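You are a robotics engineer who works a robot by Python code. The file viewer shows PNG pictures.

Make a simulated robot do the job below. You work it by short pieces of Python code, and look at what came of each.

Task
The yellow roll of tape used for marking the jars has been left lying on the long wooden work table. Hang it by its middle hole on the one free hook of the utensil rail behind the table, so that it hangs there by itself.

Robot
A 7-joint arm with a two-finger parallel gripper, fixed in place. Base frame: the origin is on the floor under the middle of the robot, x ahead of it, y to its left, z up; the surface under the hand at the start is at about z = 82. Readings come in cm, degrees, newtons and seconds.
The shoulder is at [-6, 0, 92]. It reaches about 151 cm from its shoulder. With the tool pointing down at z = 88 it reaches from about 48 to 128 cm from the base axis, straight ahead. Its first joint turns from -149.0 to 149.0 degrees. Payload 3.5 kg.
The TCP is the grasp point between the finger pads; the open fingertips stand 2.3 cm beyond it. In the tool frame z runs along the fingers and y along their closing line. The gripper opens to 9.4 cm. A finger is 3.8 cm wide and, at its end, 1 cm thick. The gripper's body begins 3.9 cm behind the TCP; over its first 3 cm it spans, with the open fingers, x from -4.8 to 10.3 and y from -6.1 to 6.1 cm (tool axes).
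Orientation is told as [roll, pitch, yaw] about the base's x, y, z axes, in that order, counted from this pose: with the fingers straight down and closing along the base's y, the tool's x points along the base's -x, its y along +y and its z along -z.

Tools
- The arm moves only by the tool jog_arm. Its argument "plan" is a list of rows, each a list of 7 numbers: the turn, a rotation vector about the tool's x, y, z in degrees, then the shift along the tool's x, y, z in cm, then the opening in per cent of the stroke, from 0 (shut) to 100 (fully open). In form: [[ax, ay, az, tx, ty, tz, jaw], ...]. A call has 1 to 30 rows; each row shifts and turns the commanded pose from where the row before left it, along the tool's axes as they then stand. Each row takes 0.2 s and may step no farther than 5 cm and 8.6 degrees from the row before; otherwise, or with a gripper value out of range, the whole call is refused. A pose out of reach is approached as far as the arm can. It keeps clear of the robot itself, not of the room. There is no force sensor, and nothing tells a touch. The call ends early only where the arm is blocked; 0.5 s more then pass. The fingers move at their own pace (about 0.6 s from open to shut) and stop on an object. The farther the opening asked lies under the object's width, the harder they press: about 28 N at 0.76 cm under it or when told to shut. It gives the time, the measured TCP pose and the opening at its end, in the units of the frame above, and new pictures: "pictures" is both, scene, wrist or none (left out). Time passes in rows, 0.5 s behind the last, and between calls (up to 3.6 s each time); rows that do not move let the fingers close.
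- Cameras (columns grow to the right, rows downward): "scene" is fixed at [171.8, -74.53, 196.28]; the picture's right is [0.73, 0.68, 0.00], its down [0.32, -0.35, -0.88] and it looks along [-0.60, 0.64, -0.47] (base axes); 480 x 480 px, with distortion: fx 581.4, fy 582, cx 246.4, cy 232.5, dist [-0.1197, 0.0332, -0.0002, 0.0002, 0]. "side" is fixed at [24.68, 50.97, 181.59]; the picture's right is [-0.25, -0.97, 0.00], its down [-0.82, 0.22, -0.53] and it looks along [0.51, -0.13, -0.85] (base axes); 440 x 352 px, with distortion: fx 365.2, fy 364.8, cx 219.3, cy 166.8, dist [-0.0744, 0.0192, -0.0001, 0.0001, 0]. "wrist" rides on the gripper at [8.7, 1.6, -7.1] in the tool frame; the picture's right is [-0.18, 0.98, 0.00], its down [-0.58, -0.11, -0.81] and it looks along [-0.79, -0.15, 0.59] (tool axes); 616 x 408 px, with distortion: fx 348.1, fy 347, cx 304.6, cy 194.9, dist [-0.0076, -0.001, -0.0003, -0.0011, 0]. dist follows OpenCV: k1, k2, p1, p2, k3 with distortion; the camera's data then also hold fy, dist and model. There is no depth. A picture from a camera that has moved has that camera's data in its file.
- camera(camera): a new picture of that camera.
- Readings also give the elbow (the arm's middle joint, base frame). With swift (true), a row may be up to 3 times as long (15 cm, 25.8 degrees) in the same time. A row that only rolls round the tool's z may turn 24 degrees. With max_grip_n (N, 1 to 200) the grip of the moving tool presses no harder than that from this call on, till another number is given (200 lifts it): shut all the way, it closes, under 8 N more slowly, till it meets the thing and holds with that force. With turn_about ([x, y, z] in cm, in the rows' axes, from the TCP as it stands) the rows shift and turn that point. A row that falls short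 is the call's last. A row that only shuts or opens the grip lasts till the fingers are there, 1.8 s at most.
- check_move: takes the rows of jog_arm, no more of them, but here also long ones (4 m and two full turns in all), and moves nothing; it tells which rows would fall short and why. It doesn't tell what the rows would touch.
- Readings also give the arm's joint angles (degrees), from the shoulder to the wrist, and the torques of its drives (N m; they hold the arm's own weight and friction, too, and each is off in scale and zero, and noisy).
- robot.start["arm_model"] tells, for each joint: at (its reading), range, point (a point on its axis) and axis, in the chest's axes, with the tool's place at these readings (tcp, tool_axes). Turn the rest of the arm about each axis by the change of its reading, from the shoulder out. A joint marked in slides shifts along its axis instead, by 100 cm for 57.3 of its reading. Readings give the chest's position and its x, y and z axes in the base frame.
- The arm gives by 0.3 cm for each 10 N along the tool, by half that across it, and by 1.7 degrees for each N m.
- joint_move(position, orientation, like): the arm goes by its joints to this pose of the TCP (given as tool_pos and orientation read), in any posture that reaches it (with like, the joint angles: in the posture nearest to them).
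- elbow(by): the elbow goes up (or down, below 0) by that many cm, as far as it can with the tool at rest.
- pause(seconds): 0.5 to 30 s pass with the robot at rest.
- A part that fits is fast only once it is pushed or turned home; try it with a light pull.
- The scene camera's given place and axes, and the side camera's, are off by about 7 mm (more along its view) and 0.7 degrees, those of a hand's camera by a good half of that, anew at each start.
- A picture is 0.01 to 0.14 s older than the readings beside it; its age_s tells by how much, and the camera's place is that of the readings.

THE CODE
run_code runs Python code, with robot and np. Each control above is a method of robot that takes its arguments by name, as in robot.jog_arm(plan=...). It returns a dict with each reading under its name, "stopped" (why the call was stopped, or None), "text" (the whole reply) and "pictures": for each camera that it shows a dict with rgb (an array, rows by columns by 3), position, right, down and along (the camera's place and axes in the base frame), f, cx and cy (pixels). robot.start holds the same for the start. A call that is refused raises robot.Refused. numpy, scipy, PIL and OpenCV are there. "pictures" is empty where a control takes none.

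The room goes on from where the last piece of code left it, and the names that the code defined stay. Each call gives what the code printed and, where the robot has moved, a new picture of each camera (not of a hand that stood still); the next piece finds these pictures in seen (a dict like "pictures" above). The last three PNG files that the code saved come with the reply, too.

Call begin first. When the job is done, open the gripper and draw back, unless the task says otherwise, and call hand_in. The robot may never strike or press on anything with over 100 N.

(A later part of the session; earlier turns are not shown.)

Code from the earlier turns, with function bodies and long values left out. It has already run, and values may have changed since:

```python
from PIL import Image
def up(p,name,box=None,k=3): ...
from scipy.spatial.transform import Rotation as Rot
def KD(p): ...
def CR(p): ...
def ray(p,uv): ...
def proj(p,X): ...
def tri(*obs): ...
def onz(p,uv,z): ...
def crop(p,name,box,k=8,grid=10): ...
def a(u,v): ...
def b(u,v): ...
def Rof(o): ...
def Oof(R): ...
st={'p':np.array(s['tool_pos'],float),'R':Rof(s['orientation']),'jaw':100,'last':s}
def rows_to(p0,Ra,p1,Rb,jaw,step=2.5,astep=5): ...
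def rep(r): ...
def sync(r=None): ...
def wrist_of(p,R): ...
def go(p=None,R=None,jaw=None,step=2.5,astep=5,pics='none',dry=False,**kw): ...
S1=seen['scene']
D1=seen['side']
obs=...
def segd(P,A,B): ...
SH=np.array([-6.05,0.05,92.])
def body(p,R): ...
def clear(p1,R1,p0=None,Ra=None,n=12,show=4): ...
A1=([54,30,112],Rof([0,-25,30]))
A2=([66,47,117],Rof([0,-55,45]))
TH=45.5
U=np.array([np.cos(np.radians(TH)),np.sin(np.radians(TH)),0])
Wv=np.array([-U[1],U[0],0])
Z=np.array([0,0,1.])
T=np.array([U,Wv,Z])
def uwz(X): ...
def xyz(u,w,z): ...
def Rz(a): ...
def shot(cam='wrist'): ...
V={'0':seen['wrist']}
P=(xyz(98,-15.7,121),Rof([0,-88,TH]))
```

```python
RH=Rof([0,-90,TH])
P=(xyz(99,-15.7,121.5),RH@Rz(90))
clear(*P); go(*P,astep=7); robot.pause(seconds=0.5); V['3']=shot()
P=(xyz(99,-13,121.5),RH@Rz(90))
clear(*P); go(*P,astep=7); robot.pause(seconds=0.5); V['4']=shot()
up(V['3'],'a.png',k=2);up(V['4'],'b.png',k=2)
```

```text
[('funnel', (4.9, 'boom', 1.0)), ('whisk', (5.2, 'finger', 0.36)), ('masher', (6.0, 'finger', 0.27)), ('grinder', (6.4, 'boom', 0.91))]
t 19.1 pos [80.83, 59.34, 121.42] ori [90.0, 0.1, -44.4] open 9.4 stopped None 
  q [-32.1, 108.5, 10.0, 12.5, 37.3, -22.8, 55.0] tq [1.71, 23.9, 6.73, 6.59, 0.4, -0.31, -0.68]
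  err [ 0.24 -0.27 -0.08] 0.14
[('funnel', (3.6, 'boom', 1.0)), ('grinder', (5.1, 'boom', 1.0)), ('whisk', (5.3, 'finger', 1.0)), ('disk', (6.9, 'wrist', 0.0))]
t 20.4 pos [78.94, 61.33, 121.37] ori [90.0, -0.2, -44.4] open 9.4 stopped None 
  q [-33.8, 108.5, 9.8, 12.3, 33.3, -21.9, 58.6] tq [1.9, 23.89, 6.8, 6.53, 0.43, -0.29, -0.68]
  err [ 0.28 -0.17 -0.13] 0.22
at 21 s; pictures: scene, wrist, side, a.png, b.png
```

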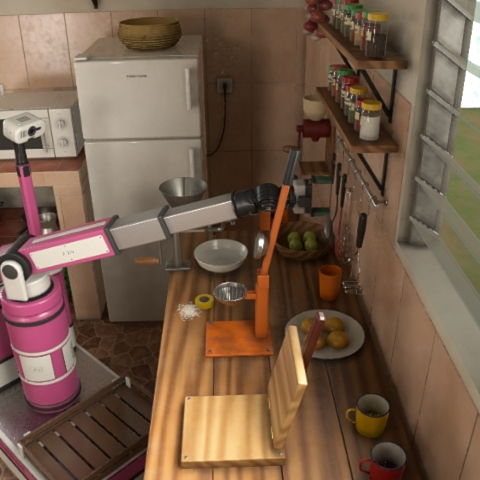

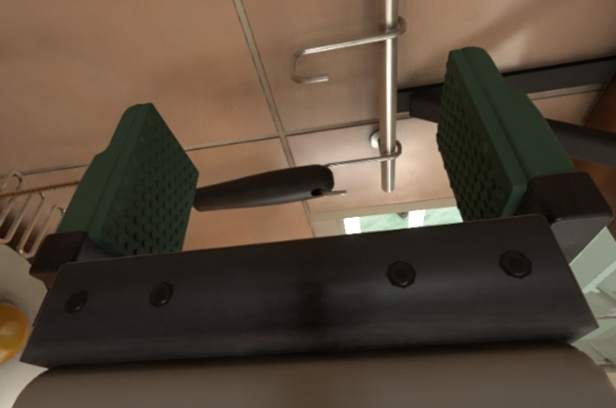

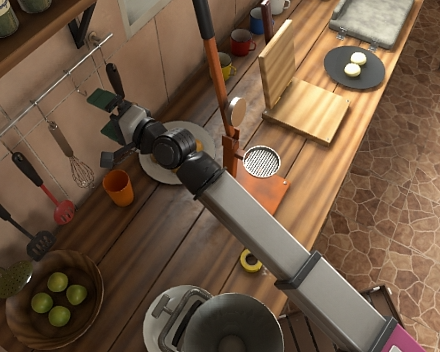

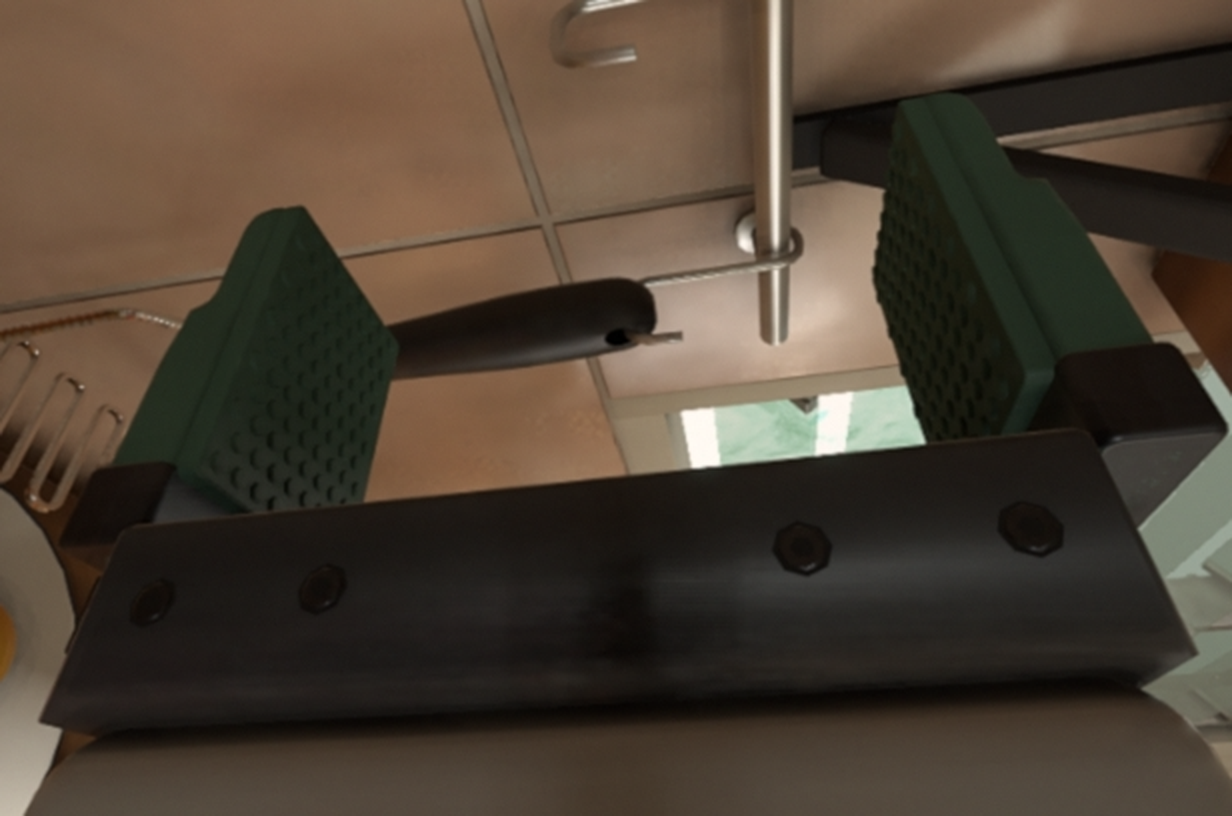

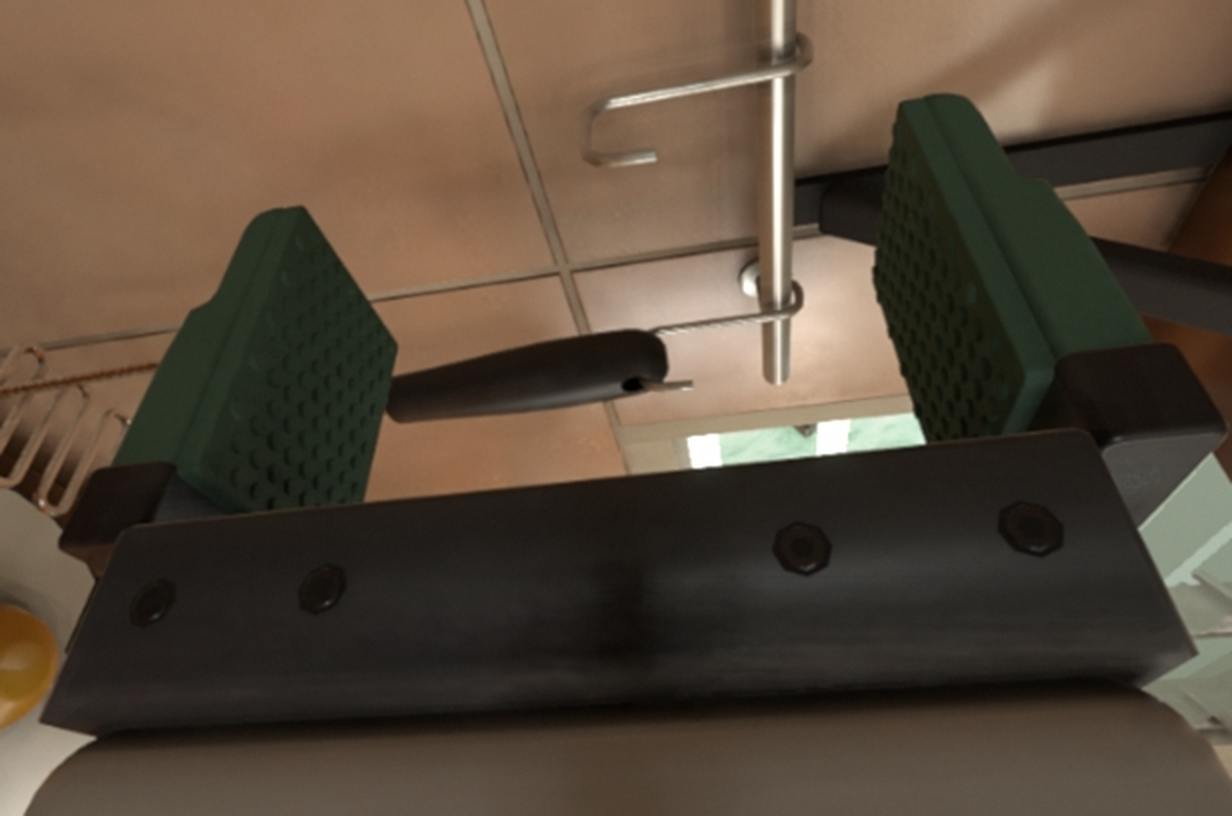

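```python
P=(xyz(100,-15.7,121.5),RH@Rz(0))
clear(*P); go(*P,astep=7); robot.pause(seconds=0.5); V['5']=shot()
P=(xyz(100,-16.7,121.5),RH@Rz(-90))
clear(*P); go(*P,astep=7); robot.pause(seconds=0.5); V['6']=shot()
crop(V['4'],'a.png',(270,0,430,110),7)
crop(V['6'],'b.png',(180,0,360,110),6)
crop(V['1'],'c.png',(280,40,370,170),7)
```

```text
[('funnel', (3.6, 'boom', 0.0)), ('whisk', (3.6, 'finger', 0.82)), ('masher', (4.8, 'finger', 1.0)), ('grinder', (5.1, 'boom', 0.0))]
t 24.0 pos [81.62, 60.25, 121.6] ori [-8.2, -89.8, 53.7] open 9.4 stopped None 
  q [-32.3, 108.4, 10.3, 12.7, 36.3, -22.6, -34.2] tq [1.05, 24.15, 6.3, 6.61, 0.42, -0.25, -0.75]
  err [ 0.33 -0.07  0.1 ] 0.2
[('whisk', (3.8, 'finger', 0.18)), ('masher', (4.5, 'finger', 0.36)), ('funnel', (4.8, 'boom', 0.0)), ('disk', (6.3, 'wrist', 1.0))]
t 27.6 pos [82.37, 59.48, 121.49] ori [-89.7, 0.1, 135.6] open 9.4 stopped None 
  q [-31.7, 108.3, 10.5, 12.7, 37.7, -23.0, -125.5] tq [1.23, 24.56, 6.3, 6.01, 0.44, -0.24, -0.78]
  err [ 0.37 -0.14 -0.01] 0.33
at 28 s; pictures: scene, wrist, side, a.png, b.png, c.png
```

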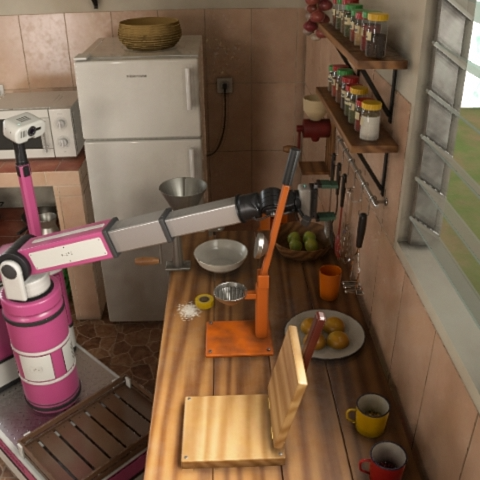

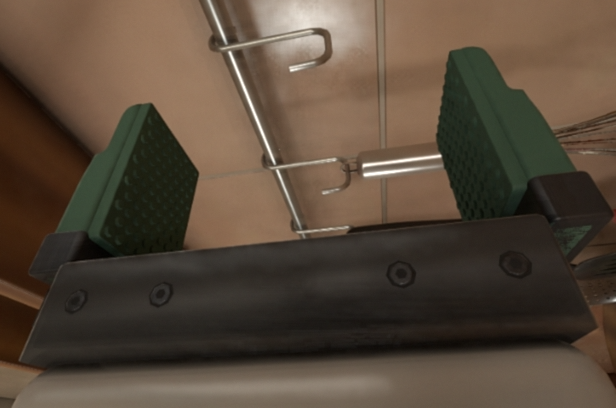

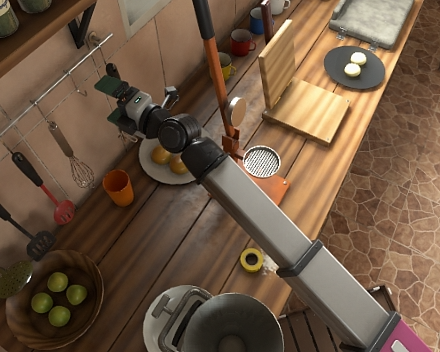

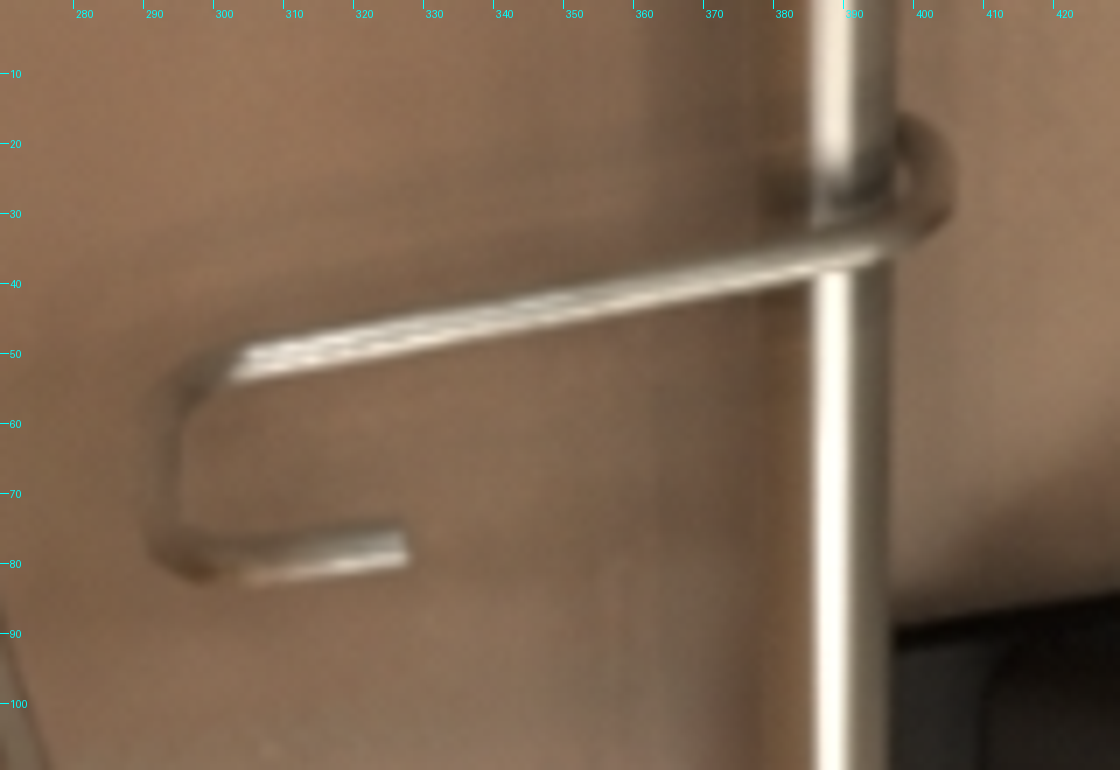

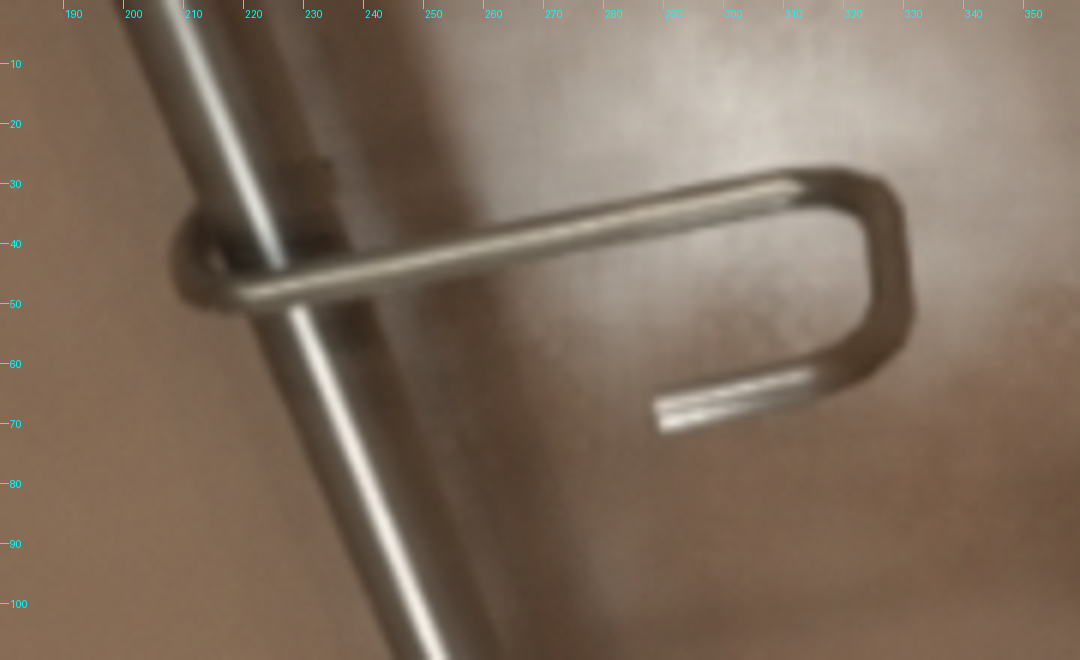

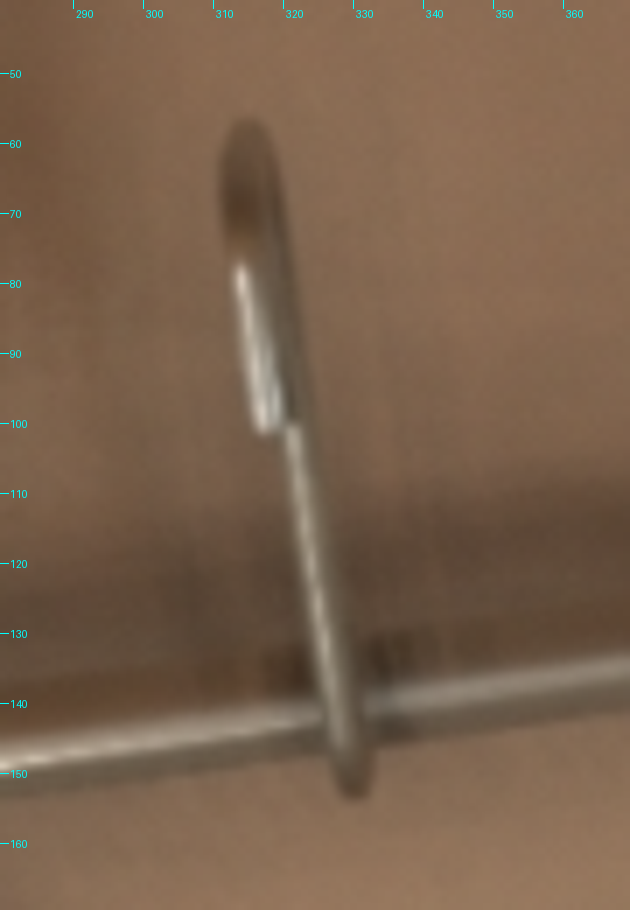

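```python
def panel(items,name,k=5):
    ims=[]
    for p,box in items:
        crop(p,'/tmp/_t.png',box,k); ims.append(Image.open('/tmp/_t.png').copy())
    W=sum(i.width for i in ims);H=max(i.height for i in ims)
    o=Image.new('RGB',(W,H));x=0
    for i in ims:o.paste(i,(x,0));x+=i.width
    o.save(name)
panel([(V['3'],(265,0,335,60)),(V['2'],(285,0,345,100)),(V['5'],(285,0,345,130))],'a.png',7)
panel([(V['4'],(300,150,410,210)),(V['3'],(295,130,405,190))],'b.png',6)
for n,l in [('tip',[('1',(318,101)),('4',(327.7,77.7)),('6',(289,68.3))]),('front',[('4',(291,80.5)),('6',(330,58))]),('back',[('4',(293,53.5)),('6',(327,27.5))]),('top',[('4',(403,24.5)),('6',(210.5,43.5)),('1',(330,151))])]:
    X,e=tri(*[(V[k],uv) for k,uv in l]);print(n,X,uwz(X),e)
```

```text
tip [ 87.17  66.01 122.28] [108.18 -15.9  122.28] [0.16, 0.1, 0.23]
front [ 87.28  66.24 120.33] [108.42 -15.83 120.33] [0.15, 0.15]
back [ 89.25  68.15 120.35] [111.17 -15.89 120.35] [0.14, 0.14]
top [ 89.83  68.78 126.94] [112.02 -15.86 126.94] [0.18, 0.28, 0.16]
at 28 s; pictures: a.png, _t.png, b.png
```

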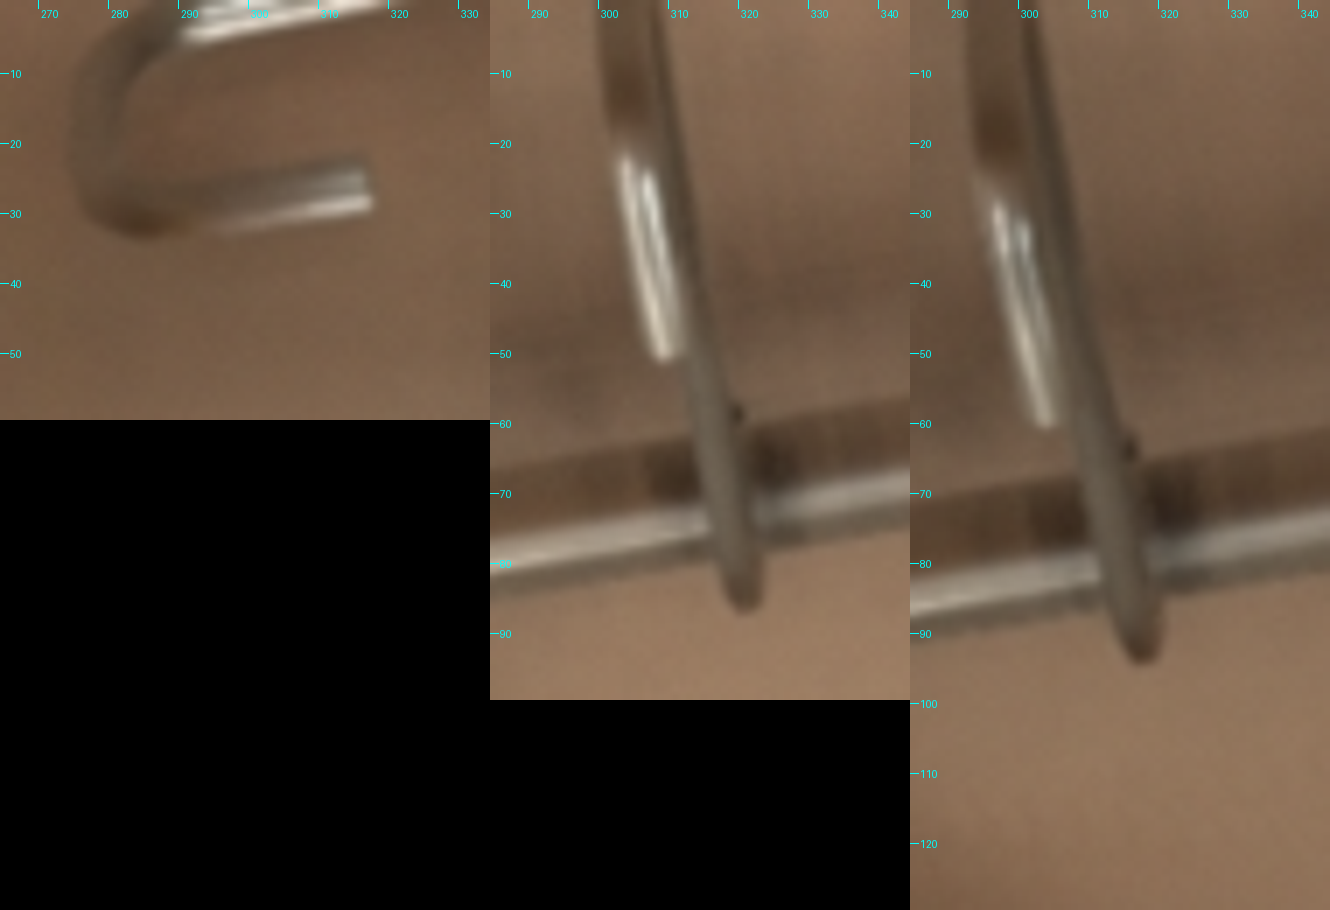

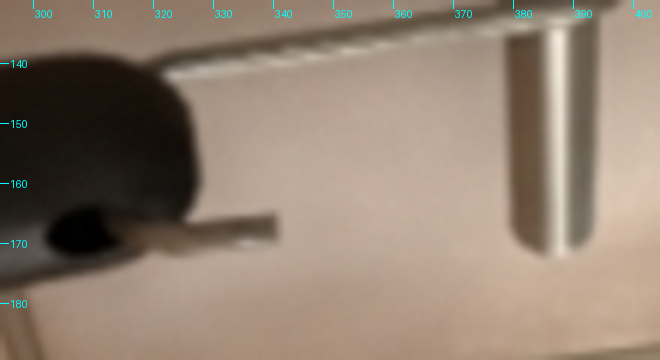

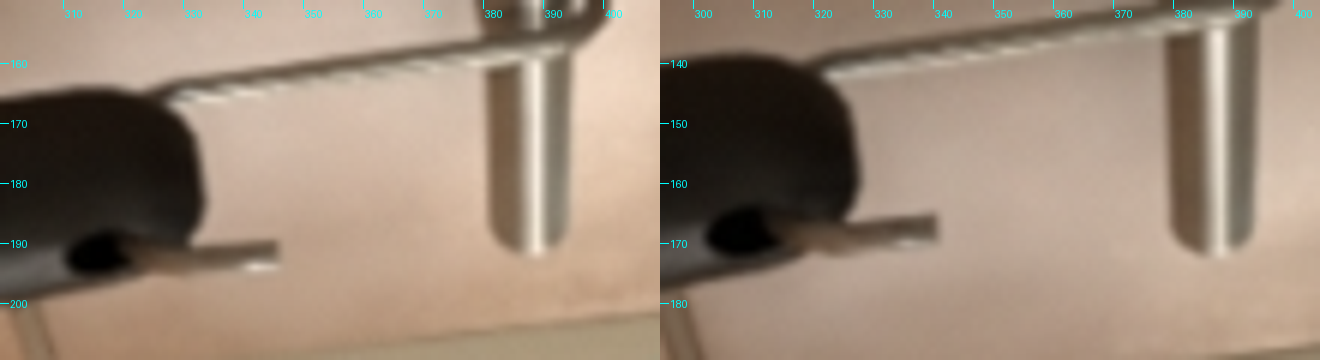

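```python
def bx(u,v,h=20): return (max(0,u-h),max(0,v-h),max(0,u-h)+2*h,max(0,v-h)+2*h)
panel([(V['1'],bx(173,25)),(V['3'],bx(273,110)),(V['4'],bx(282,133)),(V['0'],bx(240,114))],'a.png',8)
panel([(V['1'],bx(510,69)),(V['6'],bx(322,192)),(V['2'],bx(518,12)),(V['2'],bx(134,83))],'b.png',8)
up(V['5'],'c.png',k=2)
```

```text
at 28 s; pictures: _t.png, b.png, c.png
```

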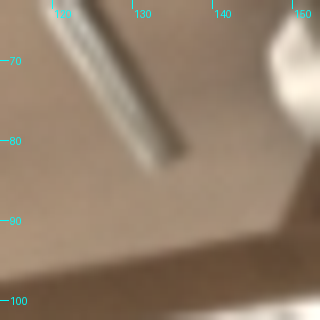

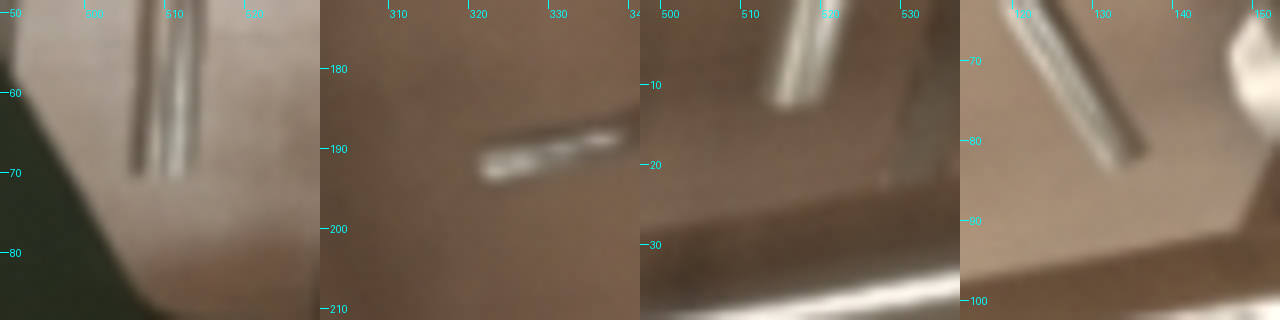

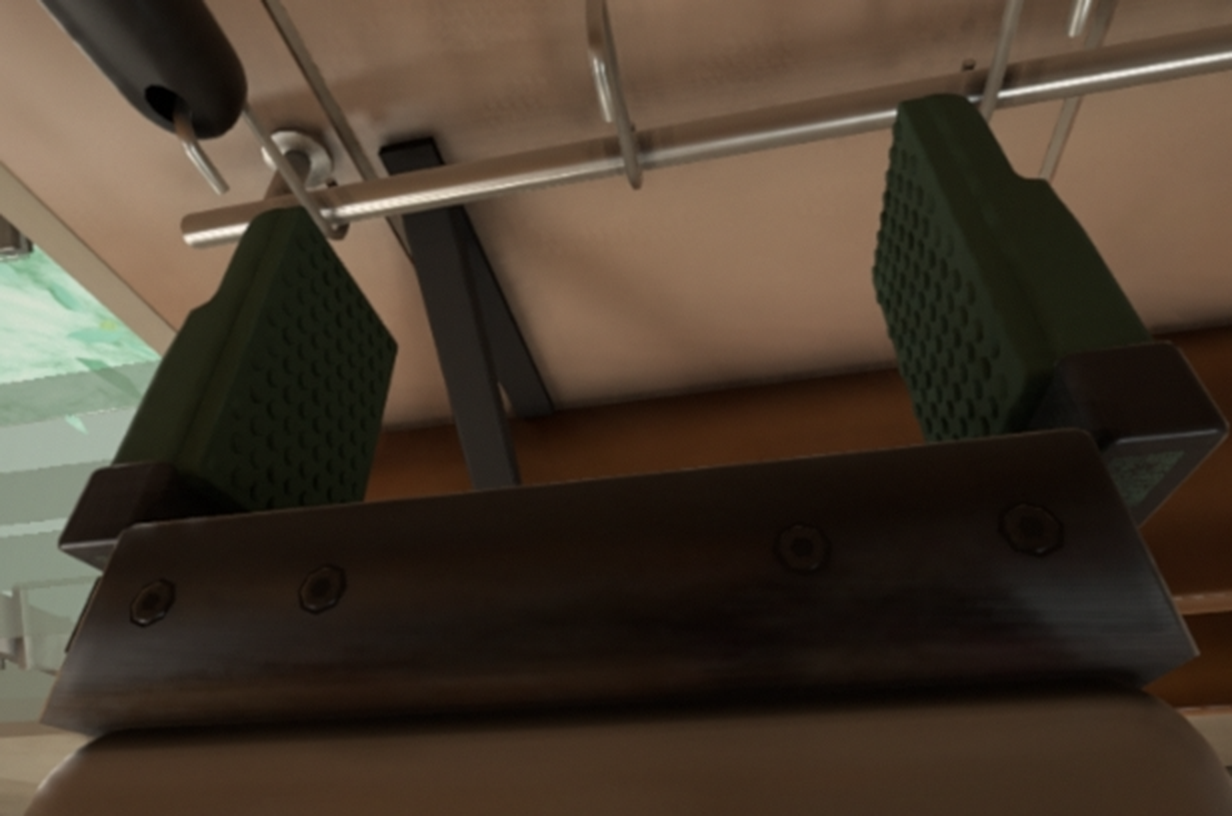

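```python
def panel(items,name,k=5):
    import io
    ims=[]
    for p,box in items:
        crop(p,'/tmp/_t.bmp',box,k); ims.append(Image.open('/tmp/_t.bmp').copy())
    W=sum(i.width for i in ims);H=max(i.height for i in ims)
    o=Image.new('RGB',(W,H));x=0
    for i in ims:o.paste(i,(x,0));x+=i.width
    o.save(name)
from scipy.optimize import least_squares
OB={'tip':[('1',(318,101)),('2',(309.5,50.7)),('3',(317,25.8)),('4',(327.7,77.7)),('5',(303.5,60)),('6',(289,68.3))],
 'mtip':[('3',(340.5,167.5)),('4',(345.5,191.7)),('2',(134.3,82.3)),('5',(111.5,94.5))],
 'wtip':[('1',(510,70.5)),('6',(321.5,191.5)),('2',(516.5,12.3)),('5',(538,17.5))],
 'tile':[('1',(172.5,25.5)),('3',(272.5,110)),('4',(281.7,133.5))],
 'rend':[('2',(113,105)),('3',(386.5,167)),('4',(387.5,187.5)),('5',(92.5,115))]}
def fixcam(p,c):
    q=dict(p);C=CR(p);C2=C@Rot.from_rotvec(np.radians(c[3:6])).as_matrix()
    q['position']=np.array(p['position'])+C@c[:3];q['right'],q['down'],q['along']=C2.T;return q
keys=list(OB);vk=['1','2','3','4','5','6']
X0=np.array([tri(*[(V[k],uv) for k,uv in OB[n]])[0] for n in keys])
def res(x):
    c=x[:6];X=x[6:6+3*len(keys)].reshape(-1,3);dv=x[6+3*len(keys):].reshape(-1,6);r=[]
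    cams={k:fixcam(V[k],c+dv[i]) for i,k in enumerate(vk)}
    for n,Xi in zip(keys,X):
        for k,uv in OB[n]: r+=list((proj(cams[k],Xi)[0]-uv)/0.6)
    return np.r_[r,c[:3]/0.3,c[3:]/0.3,(dv/np.array([.05,.05,.05,.1,.1,.1])).ravel()]
sol=least_squares(res,np.r_[np.zeros(6),X0.ravel(),np.zeros(36)])
cal=sol.x[:6];print(cal,sol.cost);cov=np.linalg.inv(sol.jac.T@sol.jac);print(np.sqrt(np.diag(cov))[:9])
for n,Xi in zip(keys,sol.x[6:21].reshape(-1,3)):print(n,Xi,uwz(Xi))
print(sol.x[21:].reshape(-1,6))
for n,l in [('front',[('4',(291,80.5)),('6',(330,58))]),('back',[('4',(293,53.5)),('6',(327,27.5))]),('top',[('4',(403,24.5)),('6',(210.5,43.5)),('1',(330,151))])]:
    X,e=tri(*[(fixcam(V[k],cal),uv) for k,uv in l]);print(n,X,uwz(X),e)
# fingertip check in tool frame
r=st['last'];pm=np.array(r['tool_pos']);Rm=Rof(r['orientation'])
for c in (np.zeros(6),cal):
    print(proj(fixcam(V['6'],c),[pm+Rm@np.array(v) for v in [(1.9,-4.7,2.3),(-1.9,-4.7,2.3),(1.9,4.7,2.3),(-1.9,4.7,2.3)]]))
```

```text
[ 0.09  0.22  0.23 -0.09  0.19  0.14] 7.239878223706175
[0.06 0.14 0.22 0.21 0.22 0.21 0.15 0.15 0.03]
tip [ 86.67  65.61 122.33] [107.55 -15.83 122.33]
mtip [ 93.68  58.58 122.38] [107.45 -25.76 122.38]
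wtip [ 79.54  72.82 122.25] [107.69  -5.69 122.25]
tile [ 98.75  63.66 117.22] [114.62 -25.82 117.22]
rend [100.18  57.64 126.04] [111.33 -31.05 126.04]
[[ 0.    0.02 -0.01 -0.01  0.    0.02]
 [-0.   -0.01 -0.04  0.02 -0.01 -0.01]
 [-0.01 -0.    0.01  0.01 -0.03  0.03]
 [ 0.01  0.02  0.   -0.04  0.03 -0.02]
 [ 0.01 -0.02  0.05  0.02  0.03  0.  ]
 [-0.01  0.01 -0.   -0.01  0.01 -0.01]]
front [ 86.87  65.83 120.37] [107.84 -15.82 120.37] [0.0, 0.0]
back [ 88.77  67.68 120.39] [110.49 -15.88 120.39] [0.02, 0.02]
top [ 89.25  68.32 126.83] [111.29 -15.78 126.83] [0.06, 0.04, 0.03]
[[158.17 105.66]
 [204.87 175.92]
 [449.38  58.77]
 [435.49 147.01]]
[[150.93  96.83]
 [199.87 169.99]
 [448.12  47.24]
 [434.11 139.48]]
at 28 s; pictures: none, as the robot has not moved
```

```python
TIP=np.array([86.67,65.61,122.33])
P=(xyz(96,-15.7,121),RH@Rz(0)); clear(*P); go(*P,astep=7)
P=A2; clear(*P); go(*P)
P=([54,34,105],Rof([0,-20,35])); clear(*P); go(*P)
P=([52.5,34.5,93],Rof([0,0,75])); clear(*P); go(*P); robot.pause(seconds=0.5); V['t1']=shot()
```

```text
[('funnel', (5.4, 'boom', 0.27)), ('lever', (5.9, 'body', 0.27)), ('whisk', (6.0, 'finger', 0.45)), ('disk', (6.1, 'wrist', 0.82))]
t 31.1 pos [78.71, 57.28, 120.92] ori [-177.5, -89.9, -136.9] open 9.4 stopped None 
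  q [-31.7, 108.7, 9.3, 11.5, 37.8, -23.1, -35.4] tq [2.04, 23.94, 6.58, 6.88, 0.43, -0.36, -0.73]
  err [ 0.22 -0.19 -0.08] 0.14
[('funnel', (6.0, 'boom', 0.0)), ('disk', (6.1, 'wrist', 0.0)), ('grinder', (6.8, 'boom', 0.0)), ('whisk', (7.4, 'finger', 0.0))]
t 33.4 pos [66.14, 47.02, 116.92] ori [0.3, -54.8, 45.1] open 9.4 stopped None 
  q [-30.6, 115.8, 6.5, 8.6, 13.5, -62.5, -14.7] tq [1.55, 19.56, 9.9, 8.81, 0.36, -0.34, -0.75]
  err [ 0.14  0.02 -0.08] 0.43
[('funnel', (7.3, 'boom', 0.0)), ('disk', (7.8, 'body', 0.36)), ('cup', (8.3, 'finger', 0.91)), ('post', (10.3, 'finger', 0.36))]
t 36.1 pos [54.21, 34.04, 104.99] ori [-0.3, -19.8, 34.9] open 9.4 stopped None 
  q [-28.9, 114.7, 3.5, 5.5, 1.8, -94.9, -5.4] tq [1.09, 17.16, 9.91, 8.31, 0.15, -0.66, -0.67]
  err [ 0.21  0.04 -0.01] 0.4
[('cup', (8.3, 'finger', 0.09)), ('funnel', (8.5, 'body', 0.0)), ('grinder', (8.6, 'boom', 1.0)), ('bowl', (9.4, 'finger', 1.0))]
t 38.4 pos [52.67, 34.42, 92.96] ori [0.2, 0.2, 74.9] open 9.4 stopped None 
  q [-30.3, 105.0, 3.7, 5.7, 0.0, -105.3, -44.5] tq [1.11, 17.95, 5.27, 4.92, 0.3, -0.91, -0.76]
  err [ 0.17 -0.08 -0.04] 0.3
at 39 s; pictures: scene, wrist, side
```

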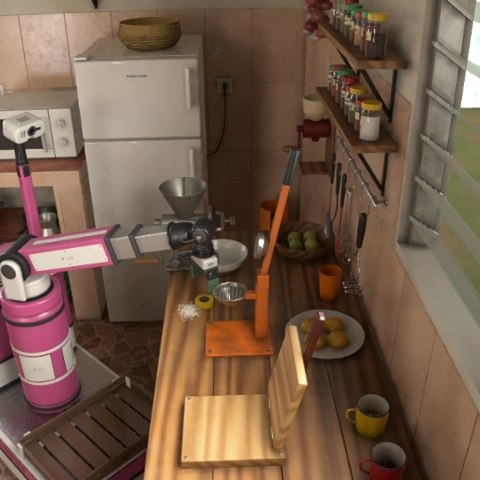

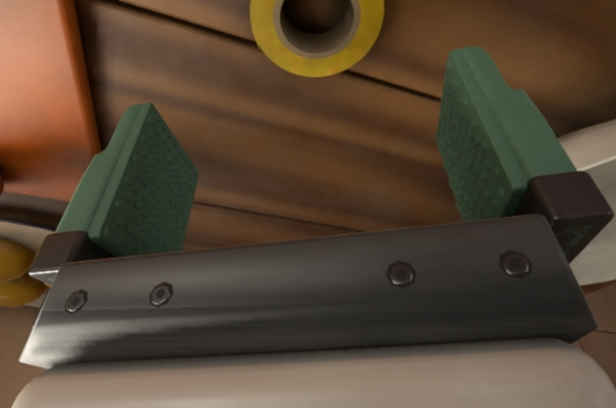

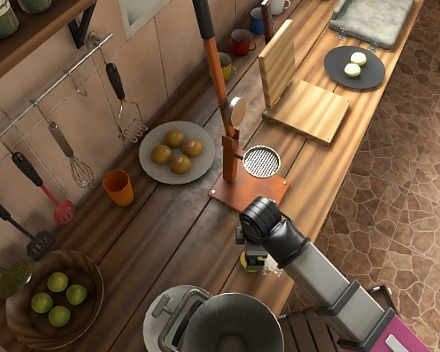

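```python
R=Rof([0,0,75]);P=(np.array([52.5,34.5,91])+R[:,0]*5,R); clear(*P); go(*P); robot.pause(seconds=0.5); V['t2']=shot()
R=Rof([0,0,0]);P=(np.array([52.5,34.5,91])+R[:,0]*3,R); clear(*P); go(*P,astep=7); robot.pause(seconds=0.5); V['t3']=shot()
crop(V['t2'],'a.png',(200,0,460,220),4,20)
crop(V['t3'],'b.png',(200,0,460,220),4,20)
```

```text
[('funnel', (8.5, 'boom', 0.0)), ('grinder', (8.6, 'boom', 0.0)), ('cup', (9.1, 'body', 0.55)), ('bowl', (9.4, 'finger', 0.0))]
t 40.0 pos [51.3, 29.48, 91.02] ori [0.2, 0.1, 74.8] open 9.4 stopped None 
  q [-27.1, 104.2, 2.6, 4.5, 0.1, -104.4, -47.6] tq [0.92, 17.1, 4.92, 4.7, 0.22, -1.04, -0.85]
  err [ 0.09 -0.19  0.02] 0.3
[('grinder', (4.6, 'body', 1.0)), ('bowl', (6.2, 'body', 1.0)), ('funnel', (7.2, 'wrist', 1.0)), ('cup', (8.7, 'body', 0.36))]
t 43.1 pos [49.86, 34.33, 91.06] ori [0.2, 0.2, -0.3] open 9.4 stopped None 
  q [-31.4, 103.9, 3.0, 4.8, 0.2, -104.0, 31.8] tq [1.87, 16.85, 4.5, 5.2, 0.34, -0.96, -0.77]
  err [ 0.36 -0.17  0.06] 0.41
at 44 s; pictures: scene, wrist, side, a.png, b.png
```

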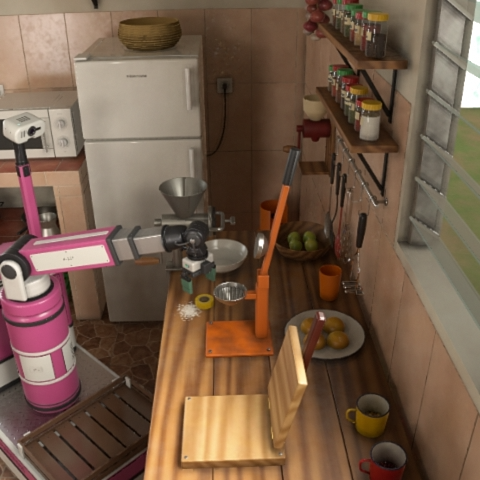

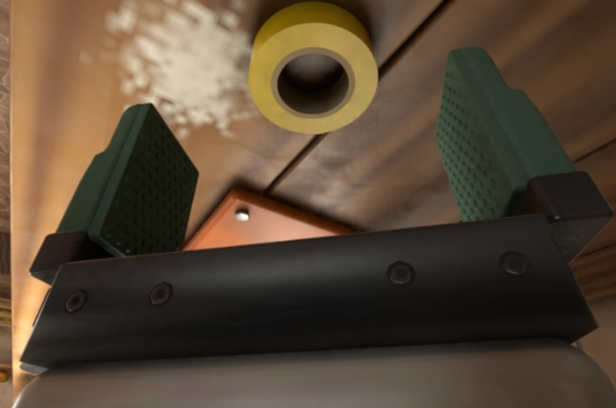

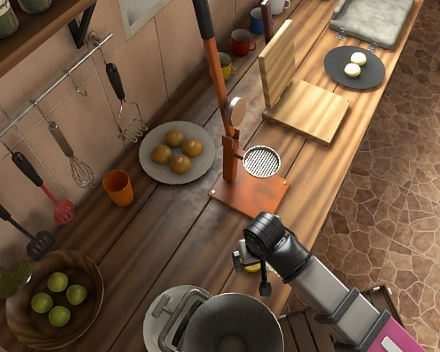

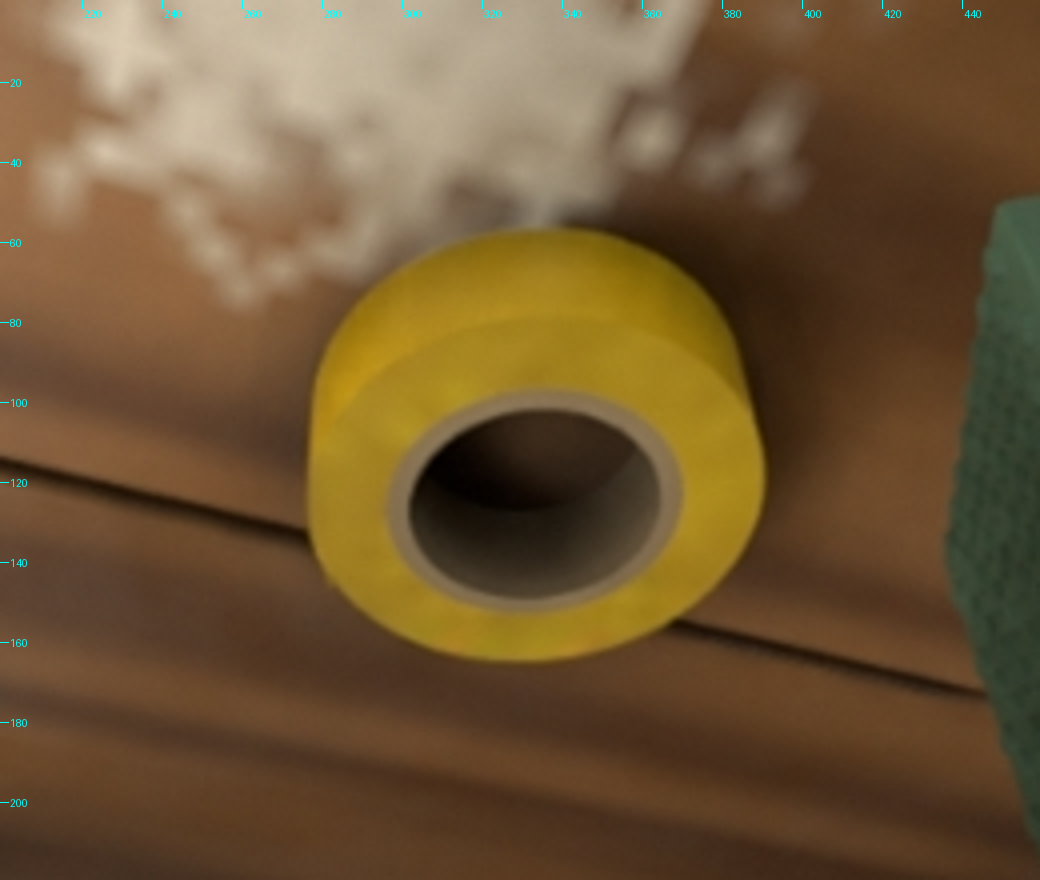

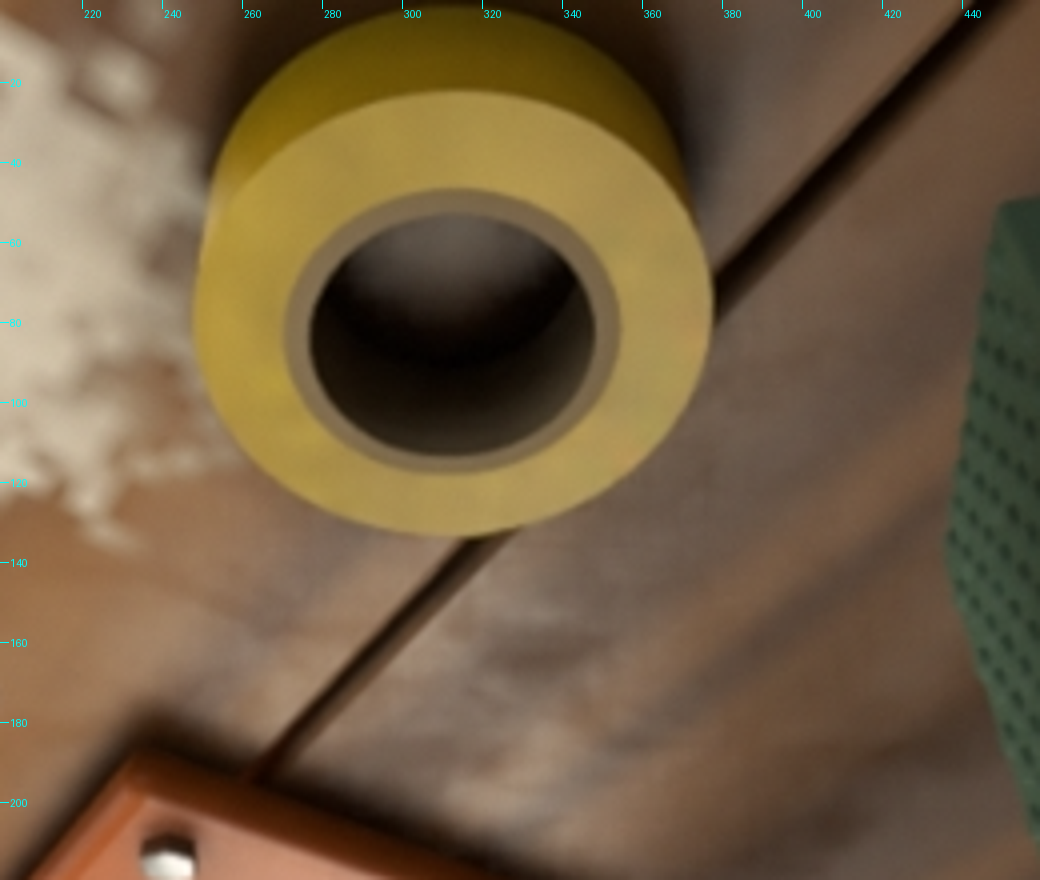

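```python
def cp(pts,x0=200,y0=0,k=4): return [((x/k)-.5+x0,(y/k)-.5+y0) for x,y in pts]
E={'t2':{'ot':cp([(545,316),(400,357),(680,348),(765,485),(730,577),(640,638),(520,661),(400,634),(330,575),(308,510)]),
         'it':cp([(545,408),(661,495),(525,599),(410,510),(450,436),(630,440),(625,565),(440,568)]),
         'ob':cp([(540,227),(420,258),(640,247),(715,315),(345,322)]),'ib':cp([(520,511),(460,498),(590,498)])},
   't3':{'ot':cp([(460,90),(300,138),(620,135),(714,310),(640,465),(455,536),(280,475),(193,320)]),
         'it':cp([(455,213),(596,333),(450,456),(310,335)]),
         'ob':cp([(455,3),(300,56),(600,52)]),'ib':cp([(450,365)])},
   't1':{'ot':[(315,77),(250,10),(384.5,5)],'it':[(318,54),(279.5,14),(355,10)]}}
def tres(x):
    cx,cy,zt,zb,ro,ri=x;r=[]
    for k,e in E.items():
        c=fixcam(V[k],cal)
        for n,pts in e.items():
            z=zt if n[1]=='t' else zb; rr=ro if n[0]=='o' else ri
            for uv in pts: r.append(np.linalg.norm(onz(c,uv,z)[:2]-[cx,cy])-rr)
    return np.array(r)
so=least_squares(tres,[52,34,84,82,3.2,1.75]);print(so.x,np.std(so.fun),so.fun)
```

```text
[51.78 34.68 83.86 81.97  3.14  1.75] 0.05192877845428684 [ 0.05  0.03  0.05  0.06  0.12  0.04 -0.02 -0.04 -0.03 -0.04  0.06  0.04
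 -0.03 -0.06  0.04  0.02  0.   -0.1   0.05  0.01  0.06 -0.02 -0.02 -0.04
 -0.05  0.07 -0.05 -0.08  0.    0.01  0.05  0.07 -0.08 -0.04 -0.05  0.
  0.02 -0.04 -0.04 -0.08 -0.07  0.01  0.03  0.05 -0.08  0.06  0.08 -0.03]
at 44 s; pictures: none, as the robot has not moved
```

```python
TC=np.array([51.78,34.68,0])
RG=Rof([0,0,75])
P=(TC+[0,0,90],RG); clear(*P); go(*P,astep=7)
r=go(TC+[0,0,86.8],RG,step=1.2)
r=robot.pause(seconds=0.5);rep(r)
```

```text
[('grinder', (4.6, 'body', 0.0)), ('bowl', (6.2, 'body', 0.0)), ('funnel', (7.2, 'wrist', 0.0)), ('cup', (9.6, 'body', 0.55))]
t 46.5 pos [52.01, 34.52, 89.84] ori [0.0, 0.1, 75.0] open 9.4 stopped None 
  q [-30.8, 102.7, 3.5, 5.2, 0.0, -102.7, -44.3] tq [0.83, 16.98, 3.99, 4.36, 0.2, -0.87, -0.75]
  err [ 0.23 -0.16 -0.16] 0.1
t 47.4 pos [52.06, 34.73, 86.75] ori [0.0, 0.1, 74.9] open 9.4 stopped None 
  q [-30.8, 100.0, 3.4, 5.0, 0.0, -100.1, -44.1] tq [1.42, 18.05, 2.15, 3.02, 0.21, -0.78, -0.71]
  err [ 0.28  0.05 -0.05] 0.14
t 47.9 pos [52.06, 34.72, 86.8] ori [0.0, 0.1, 74.9] open 9.4 stopped None 
  q [-30.8, 100.1, 3.4, 5.0, 0.0, -100.1, -44.1] tq [1.67, 17.52, 3.19, 2.61, 0.19, -1.0, -0.78]
at 48 s; pictures: scene, wrist, side
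```

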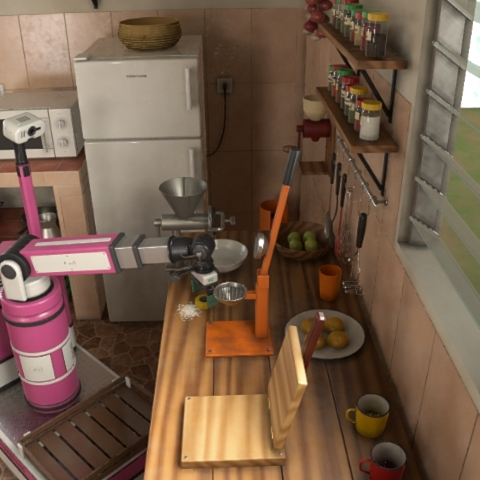

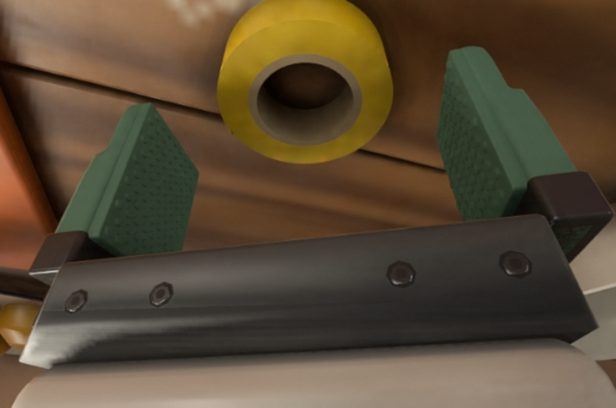

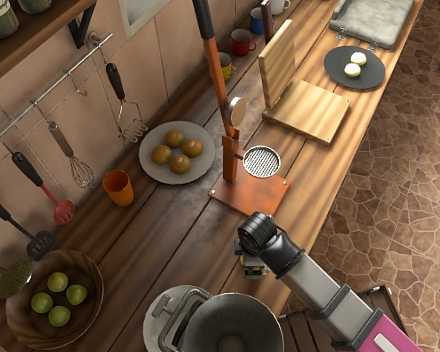

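```python
from PIL import ImageDraw
def ring(c,ax,r,n=60):
    ax=np.array(ax,float);e1=np.cross(ax,[0.3,0.5,0.81]);e1/=np.linalg.norm(e1);e2=np.cross(ax,e1)
    t=np.linspace(0,2*np.pi,n);return np.array(c)+r*(np.outer(np.cos(t),e1)+np.outer(np.sin(t),e2))
def overlay(p,curves,name,box=(150,0,480,260),k=4,c=None):
    cam=fixcam(p,cal if c is None else c)
    im=Image.fromarray(p['rgb']).crop(box);im=im.resize((im.width*k,im.height*k),Image.BICUBIC);d=ImageDraw.Draw(im)
    for cv,col in curves:
        uv=(proj(cam,cv)-box[:2]+.5)*k; d.line([tuple(x) for x in uv],fill=col,width=1)
    im.save(name)
def tape_curves(c,ax):
    ax=np.array(ax,float);c=np.array(c,float)
    return [(ring(c+s_*0.95*ax,ax,r_),col) for s_,col in((-1,'red'),(1,'cyan')) for r_ in(3.14,1.75)]
r=go(TC+[-0.2,0,84.7],RG,step=0.7)
r=robot.pause(seconds=0.5);rep(r);V['t4']=shot()
overlay(V['t4'],tape_curves([51.78,34.68,82.92],[0,0,-1]),'a.png')
```

```text
t 49.1 pos [51.79, 34.57, 84.75] ori [0.0, 0.1, 74.9] open 9.4 stopped None 
  q [-30.9, 98.5, 3.2, 4.9, 0.0, -98.5, -44.1] tq [1.41, 18.4, 2.01, 2.27, 0.23, -0.89, -0.75]
  err [ 0.21 -0.11  0.05] 0.14
t 49.6 pos [51.79, 34.57, 84.78] ori [0.0, 0.1, 74.9] open 9.4 stopped None 
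  q [-30.9, 98.5, 3.2, 4.9, 0.0, -98.6, -44.1] tq [1.7, 17.66, 1.42, 2.71, 0.27, -1.01, -0.74]
at 50 s; pictures: scene, wrist, side, a.png
```

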